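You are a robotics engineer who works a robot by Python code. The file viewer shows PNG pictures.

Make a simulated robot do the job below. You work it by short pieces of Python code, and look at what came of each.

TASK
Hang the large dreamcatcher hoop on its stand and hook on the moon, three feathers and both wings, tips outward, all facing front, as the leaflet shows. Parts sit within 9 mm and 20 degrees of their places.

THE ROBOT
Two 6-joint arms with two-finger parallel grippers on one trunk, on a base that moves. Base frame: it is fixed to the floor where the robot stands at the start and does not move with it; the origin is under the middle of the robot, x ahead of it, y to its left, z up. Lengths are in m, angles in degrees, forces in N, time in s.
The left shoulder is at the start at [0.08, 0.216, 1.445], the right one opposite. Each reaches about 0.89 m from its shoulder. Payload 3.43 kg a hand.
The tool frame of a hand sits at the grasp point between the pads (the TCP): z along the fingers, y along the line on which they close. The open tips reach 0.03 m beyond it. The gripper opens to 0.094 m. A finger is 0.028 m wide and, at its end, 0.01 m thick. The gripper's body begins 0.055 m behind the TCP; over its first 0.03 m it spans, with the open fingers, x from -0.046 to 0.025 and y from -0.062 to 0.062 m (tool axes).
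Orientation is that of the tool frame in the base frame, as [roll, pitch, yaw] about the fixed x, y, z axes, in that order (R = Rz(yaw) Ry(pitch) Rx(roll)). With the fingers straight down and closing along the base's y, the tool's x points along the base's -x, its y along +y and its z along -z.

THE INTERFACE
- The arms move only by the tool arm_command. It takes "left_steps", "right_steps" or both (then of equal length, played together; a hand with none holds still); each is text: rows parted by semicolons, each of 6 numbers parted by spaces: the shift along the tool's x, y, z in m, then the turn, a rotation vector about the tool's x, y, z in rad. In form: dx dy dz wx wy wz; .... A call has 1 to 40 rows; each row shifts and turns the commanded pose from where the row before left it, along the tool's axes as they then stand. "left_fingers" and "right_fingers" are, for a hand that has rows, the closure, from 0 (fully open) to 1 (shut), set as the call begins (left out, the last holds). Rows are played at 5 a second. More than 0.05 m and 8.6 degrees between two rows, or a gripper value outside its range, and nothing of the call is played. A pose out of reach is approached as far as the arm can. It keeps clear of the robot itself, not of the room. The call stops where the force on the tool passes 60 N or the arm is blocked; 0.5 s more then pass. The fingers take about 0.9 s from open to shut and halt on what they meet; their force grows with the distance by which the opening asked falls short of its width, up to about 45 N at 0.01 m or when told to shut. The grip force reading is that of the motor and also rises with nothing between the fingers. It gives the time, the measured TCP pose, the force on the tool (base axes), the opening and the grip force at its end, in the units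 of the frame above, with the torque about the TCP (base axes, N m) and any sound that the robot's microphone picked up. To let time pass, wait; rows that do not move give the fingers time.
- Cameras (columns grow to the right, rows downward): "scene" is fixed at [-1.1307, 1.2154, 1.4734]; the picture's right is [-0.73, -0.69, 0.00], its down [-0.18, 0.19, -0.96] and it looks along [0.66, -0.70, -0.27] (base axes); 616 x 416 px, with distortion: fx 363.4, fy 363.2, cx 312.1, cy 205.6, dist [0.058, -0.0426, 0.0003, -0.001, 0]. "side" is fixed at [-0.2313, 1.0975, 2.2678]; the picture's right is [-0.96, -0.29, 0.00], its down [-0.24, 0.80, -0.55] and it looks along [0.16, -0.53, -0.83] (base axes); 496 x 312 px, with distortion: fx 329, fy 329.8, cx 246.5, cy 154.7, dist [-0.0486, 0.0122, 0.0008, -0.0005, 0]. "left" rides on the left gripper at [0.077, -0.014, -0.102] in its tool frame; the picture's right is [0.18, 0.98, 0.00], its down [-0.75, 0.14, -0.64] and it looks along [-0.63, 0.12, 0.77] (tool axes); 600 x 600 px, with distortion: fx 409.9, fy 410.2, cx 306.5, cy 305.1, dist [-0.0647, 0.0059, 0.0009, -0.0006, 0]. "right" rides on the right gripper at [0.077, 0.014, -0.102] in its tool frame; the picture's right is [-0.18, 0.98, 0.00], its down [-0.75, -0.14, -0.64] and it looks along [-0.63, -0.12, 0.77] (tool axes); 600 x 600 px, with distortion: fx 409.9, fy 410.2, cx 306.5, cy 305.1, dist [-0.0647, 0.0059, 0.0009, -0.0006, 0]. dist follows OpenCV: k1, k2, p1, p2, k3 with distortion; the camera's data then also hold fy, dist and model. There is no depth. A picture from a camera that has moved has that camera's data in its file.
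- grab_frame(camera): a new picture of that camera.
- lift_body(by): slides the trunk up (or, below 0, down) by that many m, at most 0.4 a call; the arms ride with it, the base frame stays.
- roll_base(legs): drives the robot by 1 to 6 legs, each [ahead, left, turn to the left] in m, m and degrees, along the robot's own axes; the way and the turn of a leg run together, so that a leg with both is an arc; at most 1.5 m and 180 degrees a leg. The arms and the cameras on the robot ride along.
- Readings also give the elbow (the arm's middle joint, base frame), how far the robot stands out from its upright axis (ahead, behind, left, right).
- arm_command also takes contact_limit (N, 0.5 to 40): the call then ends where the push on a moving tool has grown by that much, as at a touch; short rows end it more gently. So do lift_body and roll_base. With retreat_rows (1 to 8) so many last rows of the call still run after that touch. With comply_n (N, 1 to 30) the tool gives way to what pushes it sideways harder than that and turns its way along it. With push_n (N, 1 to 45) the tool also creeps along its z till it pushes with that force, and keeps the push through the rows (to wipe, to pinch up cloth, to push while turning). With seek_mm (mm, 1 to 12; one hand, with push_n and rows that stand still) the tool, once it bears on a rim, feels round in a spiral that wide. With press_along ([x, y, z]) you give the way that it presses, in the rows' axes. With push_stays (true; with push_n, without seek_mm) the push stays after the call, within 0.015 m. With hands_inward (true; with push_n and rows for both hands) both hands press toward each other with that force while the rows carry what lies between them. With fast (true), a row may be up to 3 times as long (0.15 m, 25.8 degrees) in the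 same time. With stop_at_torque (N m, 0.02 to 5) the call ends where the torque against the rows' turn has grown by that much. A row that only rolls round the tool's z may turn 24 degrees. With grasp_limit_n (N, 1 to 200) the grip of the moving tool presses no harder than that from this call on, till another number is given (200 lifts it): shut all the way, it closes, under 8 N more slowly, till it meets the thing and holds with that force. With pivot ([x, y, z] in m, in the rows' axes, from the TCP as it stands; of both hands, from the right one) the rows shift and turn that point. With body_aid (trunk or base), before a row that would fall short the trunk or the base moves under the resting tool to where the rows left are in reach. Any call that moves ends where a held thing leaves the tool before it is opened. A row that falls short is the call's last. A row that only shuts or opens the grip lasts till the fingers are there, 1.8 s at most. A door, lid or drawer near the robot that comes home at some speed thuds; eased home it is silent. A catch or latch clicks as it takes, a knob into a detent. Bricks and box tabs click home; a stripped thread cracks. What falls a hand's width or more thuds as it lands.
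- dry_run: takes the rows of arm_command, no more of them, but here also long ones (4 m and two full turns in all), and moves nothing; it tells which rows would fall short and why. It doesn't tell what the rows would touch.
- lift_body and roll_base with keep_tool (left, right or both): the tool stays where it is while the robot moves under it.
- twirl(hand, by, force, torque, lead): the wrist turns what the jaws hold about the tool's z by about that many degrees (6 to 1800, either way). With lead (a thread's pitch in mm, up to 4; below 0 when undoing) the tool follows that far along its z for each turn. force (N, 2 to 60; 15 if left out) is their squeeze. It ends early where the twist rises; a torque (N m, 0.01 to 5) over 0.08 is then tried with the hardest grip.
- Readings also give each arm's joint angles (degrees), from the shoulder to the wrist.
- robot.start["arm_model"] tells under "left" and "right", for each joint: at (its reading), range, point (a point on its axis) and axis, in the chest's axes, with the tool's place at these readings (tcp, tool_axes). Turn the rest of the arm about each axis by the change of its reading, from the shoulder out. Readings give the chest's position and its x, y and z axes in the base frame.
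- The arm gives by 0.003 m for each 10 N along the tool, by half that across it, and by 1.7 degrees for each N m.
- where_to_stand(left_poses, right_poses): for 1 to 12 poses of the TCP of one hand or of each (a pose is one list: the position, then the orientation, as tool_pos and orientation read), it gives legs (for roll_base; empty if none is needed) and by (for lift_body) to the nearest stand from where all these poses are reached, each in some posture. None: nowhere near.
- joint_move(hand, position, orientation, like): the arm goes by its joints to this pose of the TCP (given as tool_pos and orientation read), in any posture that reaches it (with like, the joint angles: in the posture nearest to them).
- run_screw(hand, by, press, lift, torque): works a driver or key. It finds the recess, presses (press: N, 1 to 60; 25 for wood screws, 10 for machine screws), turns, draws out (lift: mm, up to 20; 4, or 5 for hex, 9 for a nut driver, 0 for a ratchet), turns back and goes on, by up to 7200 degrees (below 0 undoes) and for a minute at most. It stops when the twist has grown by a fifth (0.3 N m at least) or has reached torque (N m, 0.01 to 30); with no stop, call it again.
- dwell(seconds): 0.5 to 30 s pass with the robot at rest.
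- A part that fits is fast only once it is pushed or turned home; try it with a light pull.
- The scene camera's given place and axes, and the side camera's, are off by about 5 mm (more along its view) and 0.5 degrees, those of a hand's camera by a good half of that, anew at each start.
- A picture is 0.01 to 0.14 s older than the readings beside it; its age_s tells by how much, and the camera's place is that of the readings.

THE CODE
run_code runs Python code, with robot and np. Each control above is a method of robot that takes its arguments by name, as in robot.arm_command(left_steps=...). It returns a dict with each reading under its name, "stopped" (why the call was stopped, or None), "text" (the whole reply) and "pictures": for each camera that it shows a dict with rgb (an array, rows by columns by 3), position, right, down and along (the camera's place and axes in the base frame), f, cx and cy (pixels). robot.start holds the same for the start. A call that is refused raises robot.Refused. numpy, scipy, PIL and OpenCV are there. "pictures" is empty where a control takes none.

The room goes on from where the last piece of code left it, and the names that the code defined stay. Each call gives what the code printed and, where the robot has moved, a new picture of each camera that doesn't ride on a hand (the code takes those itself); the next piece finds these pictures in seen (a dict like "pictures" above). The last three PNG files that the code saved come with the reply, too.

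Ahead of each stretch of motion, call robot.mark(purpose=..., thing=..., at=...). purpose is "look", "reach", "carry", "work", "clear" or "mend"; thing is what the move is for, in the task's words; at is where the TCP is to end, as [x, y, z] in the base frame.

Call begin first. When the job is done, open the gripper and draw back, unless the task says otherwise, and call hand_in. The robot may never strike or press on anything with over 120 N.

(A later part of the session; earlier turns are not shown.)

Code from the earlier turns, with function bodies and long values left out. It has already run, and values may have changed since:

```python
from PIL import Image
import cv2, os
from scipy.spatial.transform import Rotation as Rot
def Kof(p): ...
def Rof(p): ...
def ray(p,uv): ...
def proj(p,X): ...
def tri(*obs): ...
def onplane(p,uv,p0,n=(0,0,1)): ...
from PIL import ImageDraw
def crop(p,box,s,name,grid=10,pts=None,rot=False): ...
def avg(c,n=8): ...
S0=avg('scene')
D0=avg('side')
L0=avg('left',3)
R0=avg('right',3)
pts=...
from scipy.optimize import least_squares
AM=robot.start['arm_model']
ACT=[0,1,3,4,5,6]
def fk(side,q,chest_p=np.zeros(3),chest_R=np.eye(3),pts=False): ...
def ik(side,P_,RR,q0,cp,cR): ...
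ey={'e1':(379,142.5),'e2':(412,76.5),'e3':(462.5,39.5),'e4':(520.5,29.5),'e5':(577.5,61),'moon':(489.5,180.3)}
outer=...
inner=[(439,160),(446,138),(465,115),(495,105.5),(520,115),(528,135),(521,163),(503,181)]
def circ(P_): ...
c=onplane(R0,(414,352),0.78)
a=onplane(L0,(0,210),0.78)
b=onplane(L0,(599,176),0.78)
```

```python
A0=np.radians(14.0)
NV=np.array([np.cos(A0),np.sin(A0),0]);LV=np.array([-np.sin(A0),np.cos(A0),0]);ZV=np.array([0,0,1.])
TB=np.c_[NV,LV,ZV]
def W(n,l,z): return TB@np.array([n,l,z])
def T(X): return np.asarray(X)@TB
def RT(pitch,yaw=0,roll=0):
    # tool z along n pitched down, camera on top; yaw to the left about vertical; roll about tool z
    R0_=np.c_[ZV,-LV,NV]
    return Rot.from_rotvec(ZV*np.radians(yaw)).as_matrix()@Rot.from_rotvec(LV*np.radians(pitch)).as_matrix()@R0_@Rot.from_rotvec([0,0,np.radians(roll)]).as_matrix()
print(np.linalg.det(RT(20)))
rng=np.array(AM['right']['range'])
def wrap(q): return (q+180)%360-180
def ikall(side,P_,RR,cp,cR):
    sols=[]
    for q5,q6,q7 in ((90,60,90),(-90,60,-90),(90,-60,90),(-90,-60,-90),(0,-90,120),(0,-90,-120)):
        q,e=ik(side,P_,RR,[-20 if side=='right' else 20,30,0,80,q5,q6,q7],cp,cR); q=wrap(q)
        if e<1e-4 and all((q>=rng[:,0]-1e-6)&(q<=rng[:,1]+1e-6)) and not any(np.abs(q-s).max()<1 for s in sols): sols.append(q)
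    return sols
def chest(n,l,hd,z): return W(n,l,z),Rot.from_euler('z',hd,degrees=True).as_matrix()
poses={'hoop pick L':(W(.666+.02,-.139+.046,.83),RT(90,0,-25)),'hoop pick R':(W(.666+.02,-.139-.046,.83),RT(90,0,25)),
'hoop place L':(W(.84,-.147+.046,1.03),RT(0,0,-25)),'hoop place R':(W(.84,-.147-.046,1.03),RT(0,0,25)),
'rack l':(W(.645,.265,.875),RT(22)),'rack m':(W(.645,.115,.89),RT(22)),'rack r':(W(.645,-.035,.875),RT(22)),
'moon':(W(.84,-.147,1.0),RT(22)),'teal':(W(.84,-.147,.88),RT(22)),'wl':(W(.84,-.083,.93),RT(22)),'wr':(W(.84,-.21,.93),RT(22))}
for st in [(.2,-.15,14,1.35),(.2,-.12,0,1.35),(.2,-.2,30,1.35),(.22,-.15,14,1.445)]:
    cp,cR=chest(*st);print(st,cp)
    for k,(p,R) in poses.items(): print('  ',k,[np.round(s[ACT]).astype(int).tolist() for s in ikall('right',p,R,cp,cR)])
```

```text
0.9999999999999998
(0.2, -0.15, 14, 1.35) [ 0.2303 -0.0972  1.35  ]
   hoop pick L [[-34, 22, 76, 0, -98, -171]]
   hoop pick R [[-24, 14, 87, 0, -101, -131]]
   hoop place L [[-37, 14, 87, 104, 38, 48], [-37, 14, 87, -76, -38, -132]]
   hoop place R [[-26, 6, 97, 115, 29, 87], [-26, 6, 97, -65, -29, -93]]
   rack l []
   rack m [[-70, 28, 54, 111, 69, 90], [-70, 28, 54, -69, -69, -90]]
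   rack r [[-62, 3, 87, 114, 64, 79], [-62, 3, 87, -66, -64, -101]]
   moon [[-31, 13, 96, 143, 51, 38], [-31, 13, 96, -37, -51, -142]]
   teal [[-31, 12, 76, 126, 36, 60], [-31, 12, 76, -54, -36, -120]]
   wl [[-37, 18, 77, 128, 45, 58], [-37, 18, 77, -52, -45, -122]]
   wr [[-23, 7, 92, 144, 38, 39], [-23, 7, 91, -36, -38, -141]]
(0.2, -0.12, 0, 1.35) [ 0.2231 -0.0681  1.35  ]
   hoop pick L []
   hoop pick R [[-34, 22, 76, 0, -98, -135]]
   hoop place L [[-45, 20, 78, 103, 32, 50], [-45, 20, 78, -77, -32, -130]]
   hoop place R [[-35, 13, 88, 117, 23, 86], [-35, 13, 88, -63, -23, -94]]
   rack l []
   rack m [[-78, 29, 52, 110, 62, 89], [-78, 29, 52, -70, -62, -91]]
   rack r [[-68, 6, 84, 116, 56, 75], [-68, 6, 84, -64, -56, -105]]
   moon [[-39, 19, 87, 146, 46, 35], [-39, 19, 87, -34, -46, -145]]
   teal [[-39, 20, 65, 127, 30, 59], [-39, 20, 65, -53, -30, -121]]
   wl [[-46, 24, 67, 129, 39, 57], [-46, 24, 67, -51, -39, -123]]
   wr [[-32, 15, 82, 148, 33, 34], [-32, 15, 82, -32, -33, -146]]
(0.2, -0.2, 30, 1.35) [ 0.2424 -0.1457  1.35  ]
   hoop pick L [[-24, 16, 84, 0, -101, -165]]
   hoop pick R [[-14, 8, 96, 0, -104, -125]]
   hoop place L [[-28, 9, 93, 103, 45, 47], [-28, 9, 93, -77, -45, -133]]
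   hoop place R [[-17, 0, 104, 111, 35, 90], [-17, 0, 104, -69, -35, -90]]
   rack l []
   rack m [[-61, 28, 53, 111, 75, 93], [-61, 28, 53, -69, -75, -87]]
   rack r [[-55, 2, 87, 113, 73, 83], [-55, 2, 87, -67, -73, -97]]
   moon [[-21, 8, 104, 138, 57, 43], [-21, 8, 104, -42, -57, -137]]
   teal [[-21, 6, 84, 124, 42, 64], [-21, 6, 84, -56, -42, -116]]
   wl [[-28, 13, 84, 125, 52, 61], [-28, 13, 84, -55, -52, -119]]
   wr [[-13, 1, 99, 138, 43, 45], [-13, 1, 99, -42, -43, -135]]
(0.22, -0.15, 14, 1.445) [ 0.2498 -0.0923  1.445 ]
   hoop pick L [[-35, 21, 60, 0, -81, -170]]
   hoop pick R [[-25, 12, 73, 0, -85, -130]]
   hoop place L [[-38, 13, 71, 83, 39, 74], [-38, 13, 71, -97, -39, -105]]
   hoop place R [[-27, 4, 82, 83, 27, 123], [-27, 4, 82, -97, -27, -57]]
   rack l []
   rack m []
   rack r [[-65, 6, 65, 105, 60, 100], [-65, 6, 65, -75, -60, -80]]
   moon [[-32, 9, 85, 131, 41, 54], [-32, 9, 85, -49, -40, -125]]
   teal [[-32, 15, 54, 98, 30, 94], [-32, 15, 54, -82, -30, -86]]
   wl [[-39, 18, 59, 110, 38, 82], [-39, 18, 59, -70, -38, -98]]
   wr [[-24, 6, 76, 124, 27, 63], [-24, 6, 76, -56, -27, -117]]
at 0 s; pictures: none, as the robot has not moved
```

```python
for st in [(.2,-.08,14,1.30),(.2,-.06,14,1.28),(.22,-.07,14,1.33),(.18,-.09,20,1.27)]:
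    cp,cR=chest(*st);print(st,cp)
    for k,(p,R) in poses.items():
        s=[s for s in ikall('right',p,R,cp,cR) if s[5]<0]
        print('  ',k,[np.round(x[ACT]).astype(int).tolist() for x in s],[T(fk('right',x,cp,cR,True)[2][3]) for x in s])
# base outline from side camera at deck height
for uv in [(221,195),(222,185),(236,150),(246,146),(268,147),(305,195),(298,200),(240,218),(225,210)]:
    print(uv,onplane(D0,uv,0.27))
crop(D0,(200,120,320,240),6,'a.png')
```

```text
(0.2, -0.08, 14, 1.3) [ 0.2134 -0.0292  1.3   ]
   hoop pick L [] []
   hoop pick R [[-15, 12, 99, 0, -111, -140]] [array([ 0.3877, -0.2663,  0.9535])]
   hoop place L [[-29, 9, 102, -56, -35, -154]] [array([ 0.3639, -0.2496,  0.9487])]
   hoop place R [[-16, 4, 109, -37, -28, -121]] [array([ 0.3399, -0.2783,  0.9413])]
   rack l [[-73, 51, 19, -74, -67, -76]] [array([ 0.3703, -0.0059,  1.099 ])]
   rack m [[-67, 15, 84, -64, -72, -107]] [array([ 0.3295, -0.179 ,  0.9587])]
   rack r [[-56, -7, 106, -59, -63, -114]] [array([ 0.2768, -0.3   ,  0.9359])]
   moon [[-22, 11, 109, -25, -56, -157]] [array([ 0.3771, -0.2566,  0.9513])]
   teal [[-22, 7, 92, -35, -38, -143]] [array([ 0.3535, -0.2661,  0.9446])]
   wl [[-30, 12, 94, -38, -48, -140]] [array([ 0.3766, -0.2401,  0.9534])]
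   wr [[-13, 5, 104, -18, -42, -161]] [array([ 0.3449, -0.2806,  0.942 ])]
(0.2, -0.06, 14, 1.28) [ 0.2086 -0.0098  1.28  ]
   hoop pick L [] []
   hoop pick R [] []
   hoop place L [[-26, 9, 106, -49, -36, -162]] [array([ 0.3631, -0.2347,  0.9279])]
   hoop place R [[-13, 4, 112, -28, -29, -130]] [array([ 0.3421, -0.2612,  0.9215])]
   rack l [[-72, 39, 45, -69, -71, -91]] [array([ 0.3587, -0.0318,  1.0214])]
   rack m [[-66, 12, 91, -62, -73, -112]] [array([ 0.3248, -0.1751,  0.933 ])]
   rack r [[-54, -9, 112, -57, -63, -118]] [array([ 0.2679, -0.2919,  0.9164])]
   moon [[-19, 11, 112, -21, -59, -161]] [array([ 0.3807, -0.2406,  0.9319])]
   teal [[-19, 6, 97, -29, -39, -150]] [array([ 0.3496, -0.2514,  0.9234])]
   wl [[-28, 11, 99, -34, -50, -146]] [array([ 0.3743, -0.2265,  0.9318])]
   wr [[-10, 5, 107, -13, -45, -167]] [array([ 0.3464, -0.2639,  0.9222])]
(0.22, -0.07, 14, 1.33) [ 0.2304 -0.0147  1.33  ]
   hoop pick L [] []
   hoop pick R [[-15, 8, 100, 0, -107, -140]] [array([ 0.382 , -0.2643,  0.9759])]
   hoop place L [[-29, 5, 102, -62, -33, -147]] [array([ 0.3596, -0.2528,  0.9723])]
   hoop place R [[-15, 0, 108, -42, -24, -115]] [array([ 0.3328, -0.2766,  0.9675])]
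   rack l [] []
   rack m [[-69, 12, 82, -65, -72, -102]] [array([ 0.3396, -0.1827,  0.983 ])]
   rack r [[-58, -10, 104, -63, -63, -107]] [array([ 0.2868, -0.3065,  0.9666])]
   moon [[-22, 6, 110, -26, -52, -155]] [array([ 0.3686, -0.2584,  0.9735])]
   teal [[-22, 3, 91, -38, -34, -138]] [array([ 0.353 , -0.2647,  0.9704])]
   wl [[-30, 8, 94, -41, -45, -136]] [array([ 0.3745, -0.2424,  0.9762])]
   wr [[-12, 1, 103, -19, -38, -160]] [array([ 0.3397, -0.2771,  0.9681])]
(0.18, -0.09, 20, 1.27) [ 0.1964 -0.0438  1.27  ]
   hoop pick L [] []
   hoop pick R [] []
   hoop place L [[-23, 11, 106, -51, -39, -161]] [array([ 0.372 , -0.2464,  0.9207])]
   hoop place R [[-10, 5, 113, -32, -32, -127]] [array([ 0.3495, -0.2764,  0.9127])]
   rack l [[-67, 44, 37, -70, -71, -88]] [array([ 0.364 , -0.0298,  1.0358])]
   rack m [[-61, 15, 89, -62, -75, -112]] [array([ 0.3317, -0.1776,  0.9293])]
   rack r [[-50, -6, 111, -57, -67, -119]] [array([ 0.2802, -0.2987,  0.9058])]
   moon [[-16, 13, 112, -24, -61, -159]] [array([ 0.3893, -0.2527,  0.9248])]
   teal [[-16, 7, 97, -31, -42, -147]] [array([ 0.3562, -0.2661,  0.9148])]
   wl [[-24, 13, 99, -36, -52, -144]] [array([ 0.3825, -0.2379,  0.9249])]
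   wr [[-7, 6, 108, -17, -47, -164]] [array([ 0.3523, -0.2797,  0.9131])]
(221, 195) [0.2235 0.1948 0.27  ]
(222, 185) [0.2422 0.121  0.27  ]
(236, 150) [ 0.2397 -0.183   0.27  ]
(246, 146) [ 0.1799 -0.2386  0.27  ]
(268, 147) [ 0.0216 -0.2775  0.27  ]
(305, 195) [-0.3187  0.0299  0.27  ]
(298, 200) [-0.2812  0.08    0.27  ]
(240, 218) [0.0512 0.3146 0.27  ]
(225, 210) [0.1622 0.2901 0.27  ]
at 0 s; pictures: a.png
```

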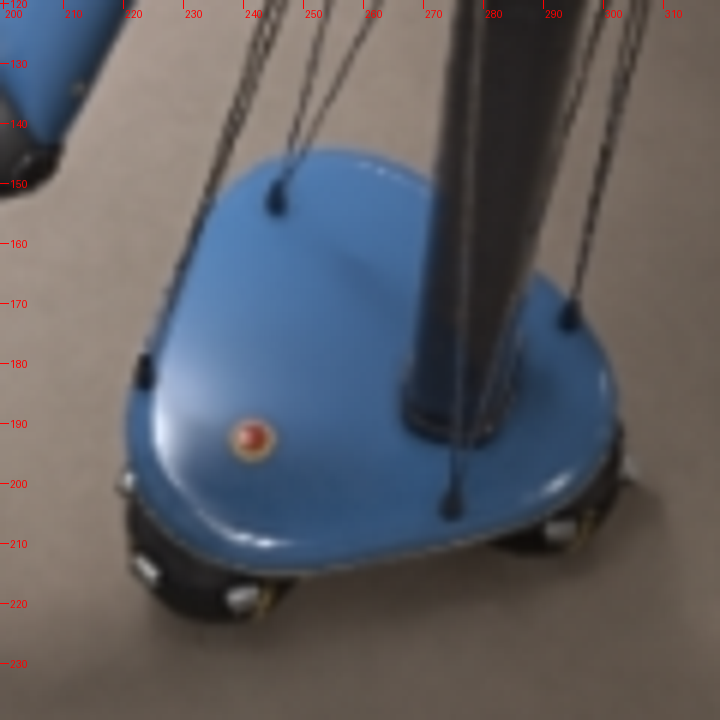

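```python
from scipy.interpolate import CubicSpline, PchipInterpolator
from scipy.spatial.transform import Slerp
print({k:v for k,v in robot.start.items() if k.startswith('right') or k.startswith('chest')})
def rd(r,side): return np.array(r[side+'_tool_pos'],float),Rot.from_euler('xyz',r[side+'_orientation'],degrees=True).as_matrix()
CMD={s:rd(robot.start,s) for s in ('left','right')}
LAST=robot.start
def path(start,wps,v=0.16,w=35,n=None,minrows=2):
    # smooth path through the waypoints, eased at both ends
    Ps=np.array([start[0]]+[x[0] for x in wps]);Rs=Rot.from_matrix([start[1]]+[x[1] for x in wps])
    d=np.linalg.norm(np.diff(Ps,axis=0),axis=1); a=np.degrees((Rs[:-1].inv()*Rs[1:]).magnitude())
    t=np.r_[0,np.cumsum(np.maximum(np.maximum(d/v,a/w),1e-3))]
    sp=PchipInterpolator(t,T(Ps)); sl=Slerp(t,Rs)
    N=n or max(minrows,int(np.ceil(t[-1]*5))+2)
    while True:
        k=np.arange(N)+.5; vel=np.minimum(1,np.minimum(k,N-k)/2.0); s=np.minimum(np.cumsum(vel)/vel.sum()*t[-1],t[-1])
        out=[(TB@sp(x),sl(x).as_matrix()) for x in s]
        pr=[start]+out
        if all(np.linalg.norm(b[0]-a_[0])<.049 and np.degrees(Rot.from_matrix(a_[1].T@b[1]).magnitude())<8.5 for a_,b in zip(pr,pr[1:])) or n: return out
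        N+=1
def rows(start,ps):
    p,R=start;o=[]
    for p2,R2 in ps:
        o.append(' '.join('%.6f'%x for x in np.r_[R.T@(p2-p),Rot.from_matrix(R.T@R2).as_rotvec()]));p,R=p2,R2
    return '; '.join(o)
def show(r,side='right'):
    p,R=rd(r,side)
    print('t',r['time'],'stopped',r['stopped'],side,'nlz',T(p),'cmd',T(CMD[side][0]),'dR',np.degrees(Rot.from_matrix(CMD[side][1].T@R).as_rotvec()).round(2),'F',r[side+'_wrist_force'],'w',r[side+'_gripper_width'],'gf',r[side+'_gripper_force'],'q',r[side+'_joint angles'],'chest',r['chest position'])
    t=r['text']
    for l in t.split('\n'):
        if any(k in l.lower() for k in ('sound','short','heard','stop','click','thud','left the')): print('   !',l)
def go(wps,side='right',f=None,dry=False,hold=0,v=0.16,w=35,n=None,**kw):
    global LAST
    ps=path(CMD[side],wps,v,w,n); ps+= [ps[-1]]*hold
    a={side+'_steps':rows(CMD[side],ps)}
    if dry:
        r=robot.dry_run(**a);print(len(ps),'rows',r['text']);return ps
    if f is not None: a[side+'_fingers']=f
    r=robot.arm_command(**a,**kw);LAST=r
    CMD[side]=ps[-1]
    show(r,side)
    if r['stopped']: CMD[side]=rd(r,side)
    return r
def chk(ps,q0,cp,cR,side='right'):
    q=np.array(q0,float);Q=[]
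    for p,R in ps:
        q,e=ik(side,p,R,q,cp,cR);Q.append(np.r_[q[ACT],e*1000])
    return np.array(Q)
R14=Rot.from_euler('z',14,degrees=True).as_matrix()
B1=W(.2,-.07,0)
pre=(W(.666-.02,-.189,.95),RT(78))
pre_r=(R14.T@(pre[0]-B1),R14.T@pre[1])
print(pre_r[0])
mid=(np.array([.54,-.11,.975]),Rot.from_euler('z',90,degrees=True).as_matrix()@CMD['right'][1])
pr=path(CMD['right'],[mid,pre_r],w=40)
cp0=np.array([0,0,1.4457])
print(chk(pr,robot.start['right_joint angles'],cp0,np.eye(3))[::3].round())
Rl=Rot.from_euler('y',-35,degrees=True).as_matrix()@CMD['left'][1]
lp=(np.array([.24,.70,1.05]),Rl)
pl=path(CMD['left'],[lp],n=len(pr))
print(chk(pl,robot.start['left_joint angles'],cp0,np.eye(3),'left')[::4].round())
print(robot.dry_run(left_steps=rows(CMD['left'],pl),right_steps=rows(CMD['right'],pr))['text'])
cp,cR=chest(.2,-.07,14,1.445)
pk=(W(.666,-.189,.83),RT(90))
ps=path(pre,[pk])+path(pk,[(W(.666,-.189,.88),RT(90)),(W(.70,-.195,.98),RT(40)),(W(.78,-.197,1.01),RT(0)),(W(.84,-.197,1.01),RT(0))])
print(chk(ps,[-14,10,0,80,0,-100,-165],cp,cR)[::2].round())
```

```text
{'right_tool_pos': [0.6357, -0.0972, 1.0001], 'right_orientation': [180.0, 0.0, 180.0], 'right_wrist_force': [0.0, -0.1, -0.2], 'right_moment': [-0.02, 0.01, -0.05], 'right_gripper_width': 0.094, 'right_gripper_force': 0.1, 'right_joint angles': [-12.1, 37.3, 0.0, 63.9, 0.0, -101.2, 12.1], 'right_elbow': [0.3235, -0.1612, 1.1798], 'chest position': [0.0004, -0.0002, 1.4457], 'chest axes': [[1.0, 0.0, -0.0002], [0.0, 1.0, -0.0001], [0.0002, 0.0001, 1.0]]}
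[ 0.446 -0.119  0.95 ]
[[ -12.   37.   64.   -0. -101.   10.    0.]
 [ -12.   32.   71.   -0. -104.  -11.    0.]
 [ -12.   28.   78.   -0. -106.  -35.    0.]
 [ -13.   23.   84.   -0. -107.  -58.    0.]
 [ -13.   19.   89.   -1. -108.  -81.    0.]
 [ -15.   14.   96.   -3. -106. -104.    0.]
 [ -16.    8.  102.   -4. -104. -126.    0.]
 [ -17.    2.  107.   -4. -100. -149.    0.]
 [ -17.   -2.  111.   -3.  -97. -164.    0.]]
[[  58.   28.   81.    0. -108.  -58.    0.]
 [  62.   26.   85.    6. -108.  -60.    0.]
 [  67.   24.   88.   12. -107.  -63.    0.]
 [  72.   23.   90.   18. -107.  -65.    0.]
 [  77.   23.   91.   25. -106.  -68.    0.]
 [  81.   23.   90.   31. -106.  -71.    0.]
 [  85.   24.   89.   36. -106.  -73.    0.]]
every row is in reach
[[ -16.   -1.  109.   -3.  -97. -164.    0.]
 [ -15.    2.   97.   -2.  -93. -165.    0.]
 [ -14.    7.   82.   -0.  -87. -166.    0.]
 [ -14.    7.   81.   -0.  -88. -166.    0.]
 [ -14.    5.   92.   -1.  -95. -166.    0.]
 [ -16.   -1.  104.   -4.  -88. -164.    0.]
 [ -17.   -6.  111.   -9.  -77. -163.    0.]
 [ -18.  -10.  114.  -14.  -63. -160.    0.]
 [ -19.  -13.  113.  -22.  -47. -154.    0.]
 [ -19.  -13.  108.  -36.  -31. -141.    0.]
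 [ -18.  -10.   98.  -74.  -18. -105.    0.]
 [ -15.   -2.   86. -112.  -17.  -68.    0.]
 [ -14.    3.   80. -116.  -16.  -63.    0.]]
at 0 s; pictures: scene, side
```

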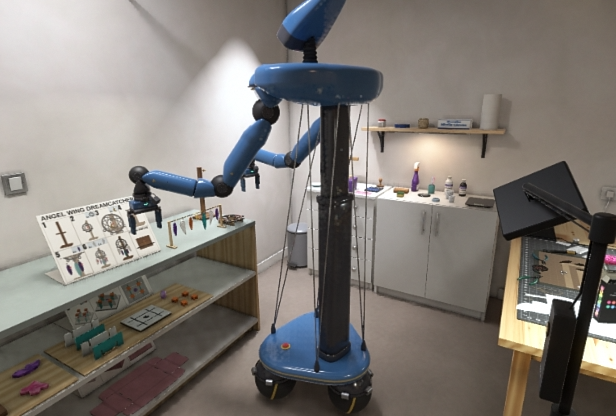

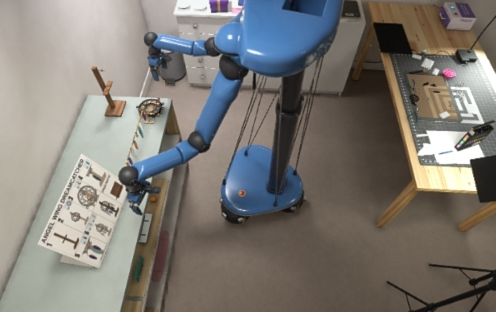

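```python
robot.mark(purpose='reach',thing='large dreamcatcher hoop',at=pre[0].tolist())
r=robot.arm_command(left_steps=rows(CMD['left'],pl),right_steps=rows(CMD['right'],pr))
CMD['left']=pl[-1];CMD['right']=pr[-1];show(r);show(r,'left');print(r['robot x, y, heading'],r['pictures'].keys())
R1=robot.grab_frame(camera='right')['pictures']['right'];L1=robot.grab_frame(camera='left')['pictures']['left']
Image.fromarray(L1['rgb']).rotate(180).resize((1200,1200),Image.BICUBIC).save('a.png')
Image.fromarray(R1['rgb']).save('b.png')
```

```text
t 5.5 stopped None right nlz [ 0.4027 -0.223   0.9504] cmd [ 0.404  -0.2234  0.95  ] dR [ 0.12 -0.   -0.1 ] F [0.5, 0.5, 0.5] w 0.094 gf 0.1 q [-16.7, -2.0, 0.0, 111.0, -3.3, -97.5, -164.2] chest [0.0002, -0.0003, 1.4457]
t 5.5 stopped None left nlz [0.4038 0.6196 1.05  ] cmd [0.4022 0.6211 1.05  ] dR [ 0.11 -0.1   0.16] F [-0.2, -0.3, -0.6] w 0.0939 gf 0.0 q [84.9, 23.4, 0.0, 89.7, 36.6, -106.0, -72.4] chest [0.0002, -0.0003, 1.4457]
[0.0006, 0.0018, 0.1] dict_keys([])
at 6 s; pictures: scene, side, a.png, b.png
```

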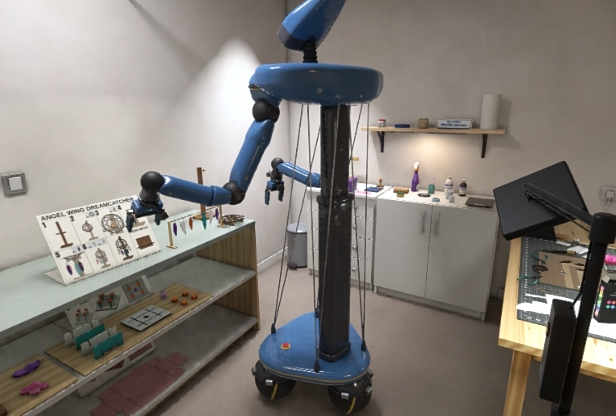

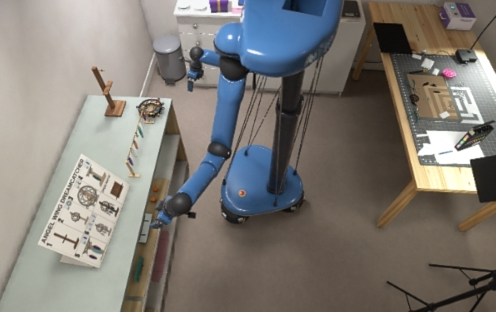

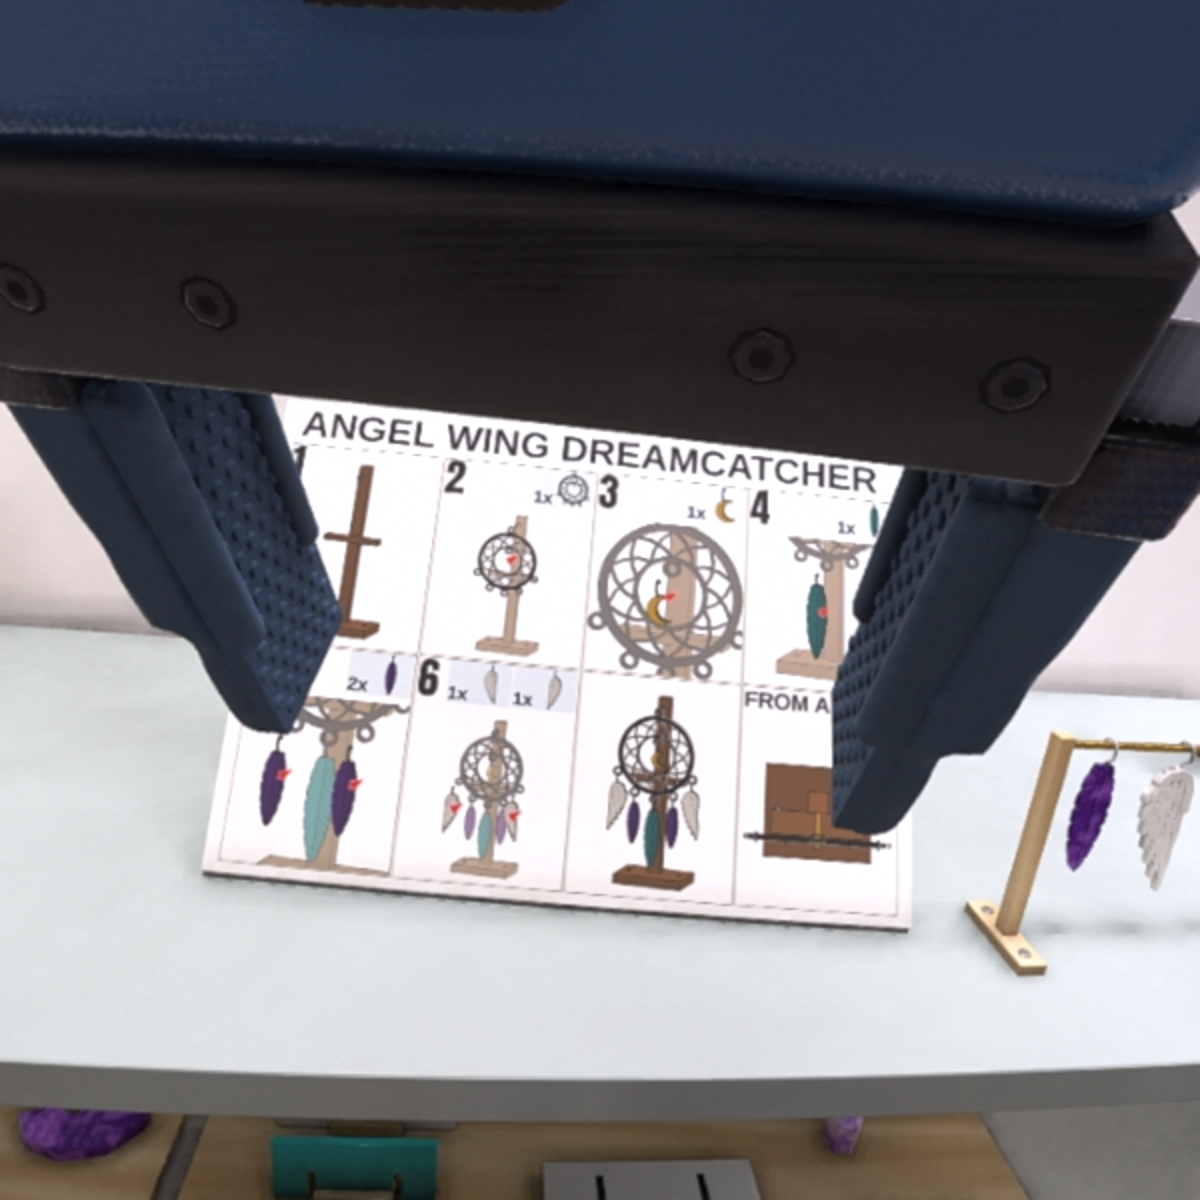

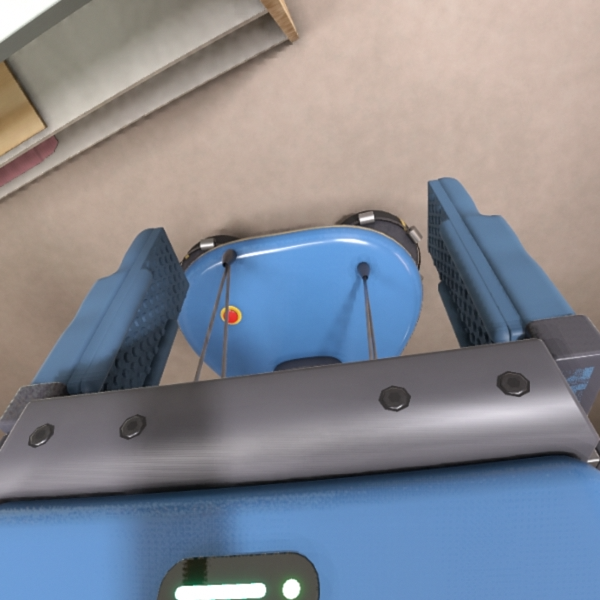

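```python
L1=avg('left',4)
crop(np.array(Image.fromarray(L1['rgb']).rotate(180)),(95,195,600,490),3,'a.png',grid=0)
th=np.radians(14);V=np.array([[np.sin(th)/th,-(1-np.cos(th))/th],[(1-np.cos(th))/th,np.sin(th)/th]])
leg=np.linalg.solve(V,B1[:2]);print(leg)
robot.mark(purpose='reach',thing='large dreamcatcher hoop',at=pre[0].tolist())
r=robot.roll_base(legs=[[float(leg[0]),float(leg[1]),14]]);LAST=r
print(r['text'])
R2=avg('right',4)
Image.fromarray(R2['rgb']).resize((1200,1200),Image.BICUBIC).save('b.png')
```

```text
[ 0.2076 -0.0452]
time: 8.3
left_tool_pos: [0.2796, 0.7152, 1.0501]
left_orientation: [-180.0, 35.0, -166.3]
left_wrist_force: [-0.2, 0.4, -0.5]
left_moment: [-0.02, -0.02, -0.01]
left_gripper_width: 0.0939
left_gripper_force: 0.0
left_joint angles: [84.9, 23.5, 0.0, 89.6, 36.5, -106.0, -72.4]
left_elbow: [0.211, 0.3829, 1.1275]
right_tool_pos: [0.6734, -0.0285, 0.9491]
right_orientation: [-179.9, -12.0, 13.9]
right_wrist_force: [-0.1, -0.2, -0.5]
right_moment: [-0.01, 0.04, 0.03]
right_gripper_width: 0.094
right_gripper_force: 0.0
right_joint angles: [-16.7, -1.9, 0.0, 110.9, -3.4, -97.5, -164.0]
right_elbow: [0.3614, -0.1976, 1.0807]
trunk travel left (down, up): [-0.777, 0.063]
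robot x, y, heading: [0.2126, -0.015, 14.0]
stands out: [0.525, 0.399, 0.76, 0.33]
chest position: [0.212, -0.0198, 1.4453]
chest axes: [[0.9707, 0.2402, -0.0009], [-0.2402, 0.9707, 0.0002], [0.0009, 0.0, 1.0]]
at 8 s; pictures: scene, side, a.png, b.png
```

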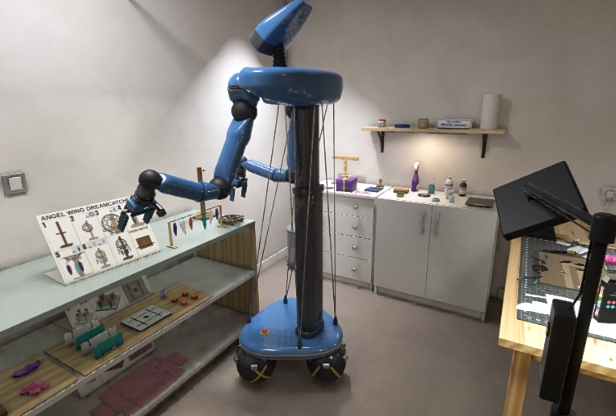

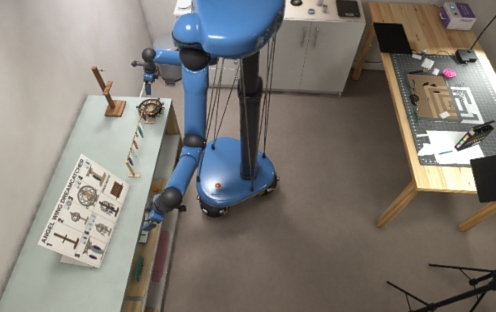

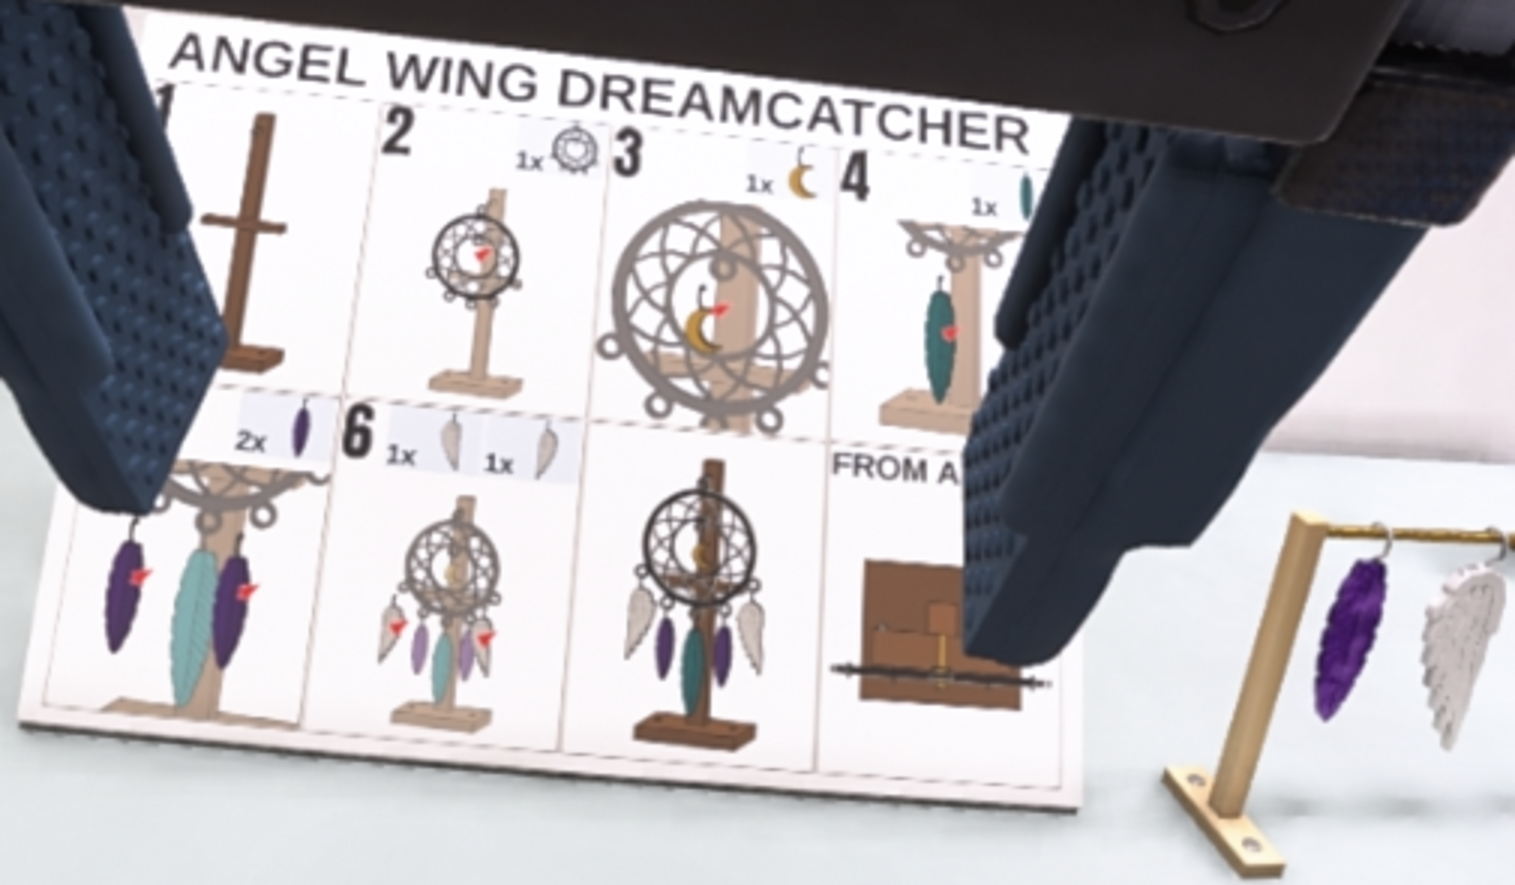

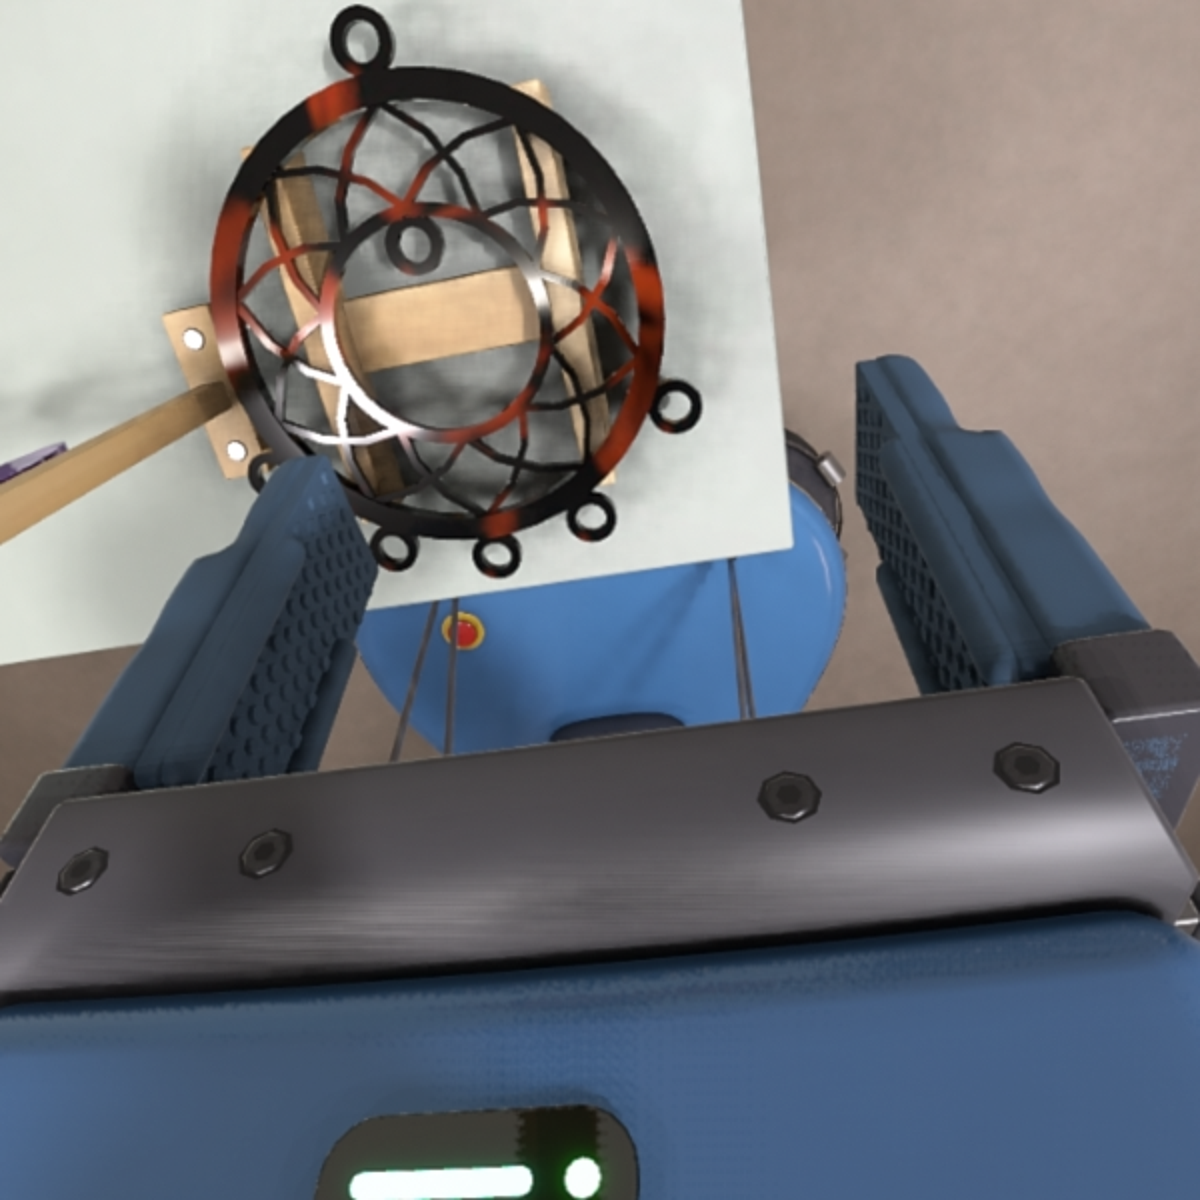

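```python
CMD['right']=(B1+R14@pr[-1][0]+np.array([.0005,-.0003,-.0003]),Rot.from_euler('z',13.9,degrees=True).as_matrix()@pr[-1][1])
CMD['left']=(B1+R14@pl[-1][0],Rot.from_euler('z',13.9,degrees=True).as_matrix()@pl[-1][1])
print(CMD['right'][0],rd(LAST,'right')[0])
e2={'moon':(206.7,121.7),'e1':(337.7,202.7),'e2':(295.5,257.7),'e3':(248.2,276.7),'e4':(196.7,273.5)}
for k in e2:
    X,e=tri((R0,ey[k]),(R2,e2[k]));print(k,T(X),e)
X,e=tri((R0,(294.5,61)),(R2,(396,272.7)));print('corner',T(X),e)
crop(R2,(80,0,360,300),4,'a.png',grid=20)
L2=avg('left',4)
Image.fromarray(L2['rgb']).rotate(180).resize((1200,1200),Image.BICUBIC).save('b.png')
crop(R2,(400,160,600,380),5,'c.png',grid=20)
```

```text
[ 0.673  -0.0274  0.9497] [ 0.6734 -0.0285  0.9491]
moon [ 0.6976 -0.1337  0.7974] [0.0026, 0.0026]
e1 [ 0.6343 -0.2044  0.7967] [0.0025, 0.0025]
e2 [ 0.601  -0.1696  0.7967] [0.0025, 0.0025]
e3 [ 0.5926 -0.1333  0.7972] [0.0024, 0.0024]
e4 [ 0.6015 -0.0971  0.7976] [0.0025, 0.0025]
corner [ 0.5639 -0.2408  0.7661] [0.0021, 0.0021]
at 8 s; pictures: a.png, b.png, c.png
```

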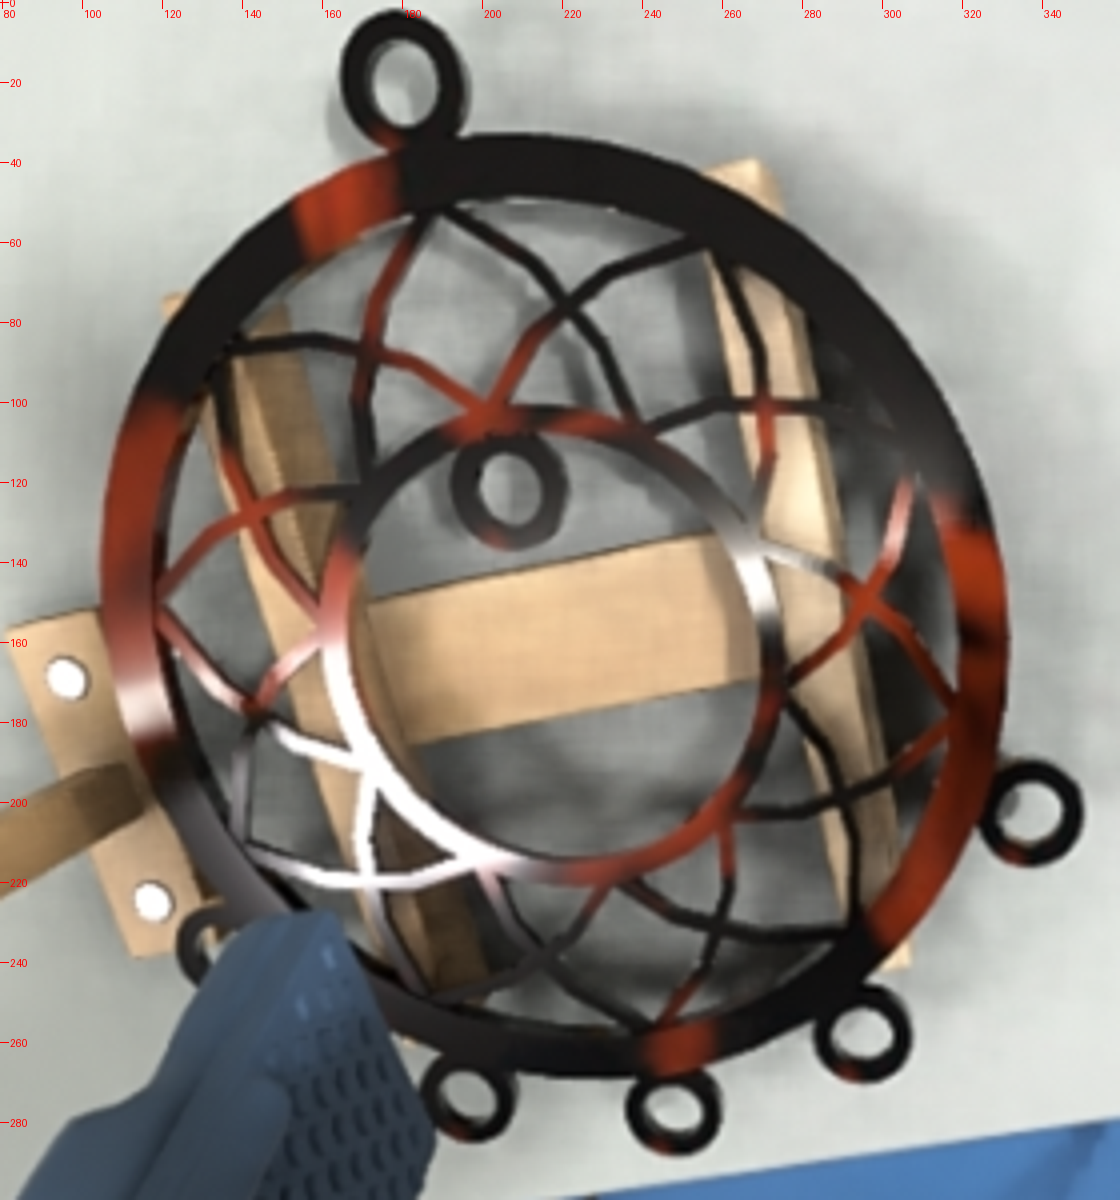

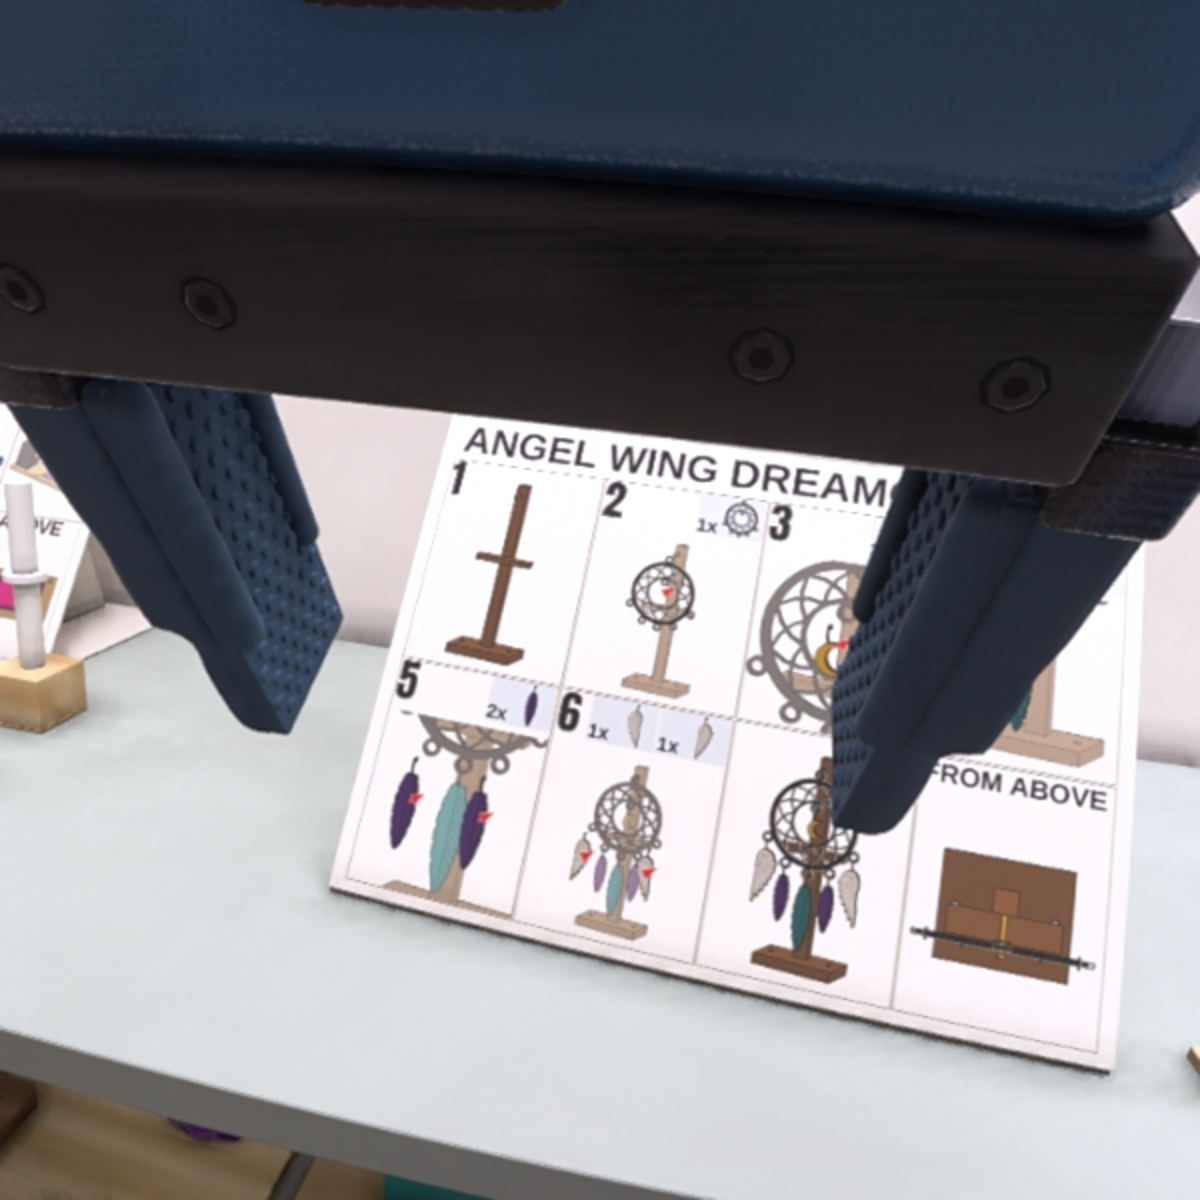

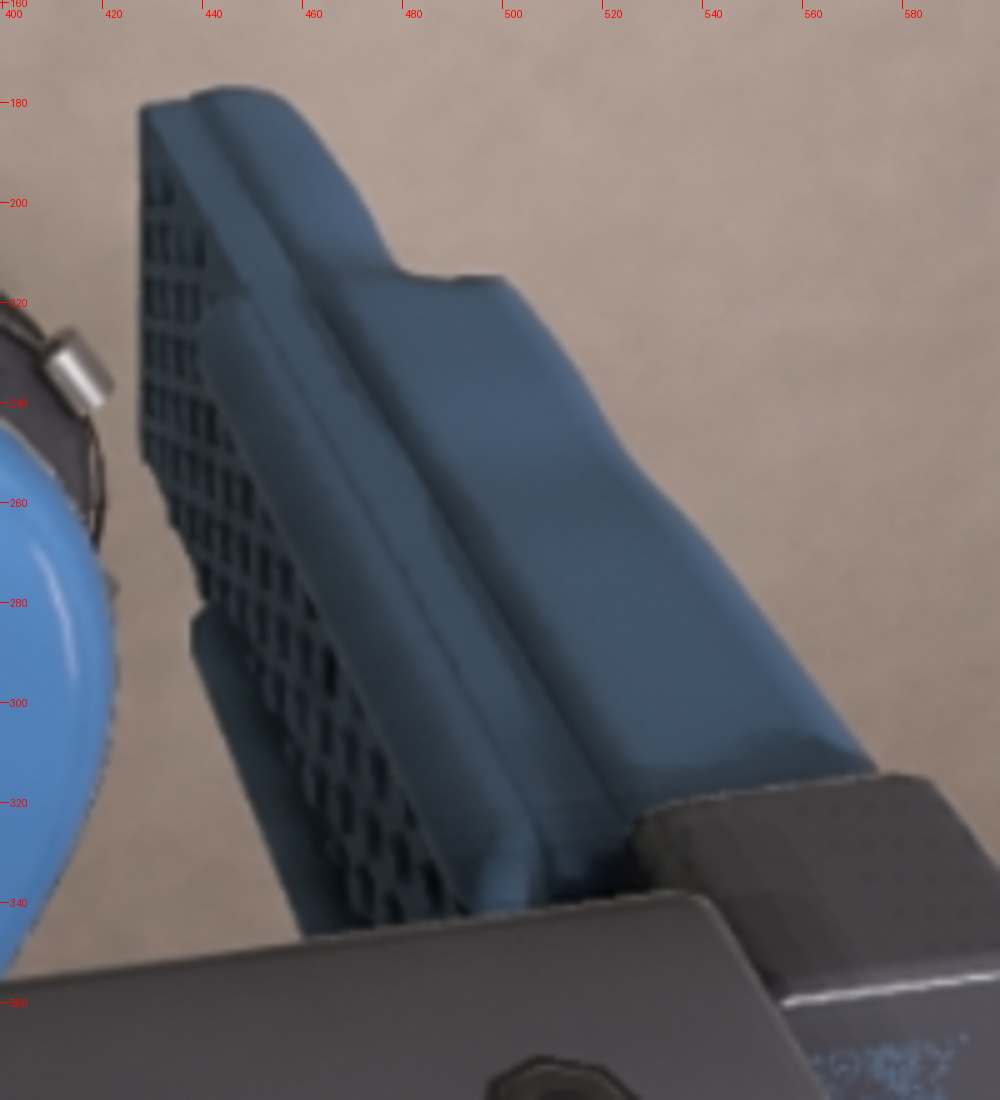

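```python
R1a=R1
crop(R1,(110,210,210,340),8,'a.png',grid=10)
crop(R1,(410,165,490,300),8,'b.png',grid=10)
# nominal mount
pR,RR_=rd(LAST,'right')
MR=np.array([[-0.1832,0.9831,0],[-0.7532,-0.1405,-0.6426],[-0.6317,-0.1178,0.7662]]);U,_,V_=np.linalg.svd(MR);MR=U@V_
print(Rof(R2)@RR_, RR_.T@(R2['position']-pR))
print(Rof(R0)@rd(robot.start,'right')[1])
MP=np.array([.077,.014,-.102])
ct=dict(R2);ct.update(position=MP,right=MR[0],down=MR[1],along=MR[2])
print(proj(ct,[[.014,.047,.03],[-.014,.047,.03],[.014,-.047,.03],[-.014,-.047,.03]]))
```

```text
[[-0.1845  0.9828  0.0011]
 [-0.7522 -0.1405 -0.6438]
 [-0.6326 -0.1196  0.7652]] [ 0.0785  0.014  -0.1008]
[[-0.1832  0.9831 -0.001 ]
 [-0.7532 -0.141  -0.6425]
 [-0.6318 -0.117   0.7663]]
[[436.2369 181.1421]
 [435.5089 250.1589]
 [173.6954 226.1187]
 [199.9219 286.1251]]
at 8 s; pictures: a.png, b.png
```

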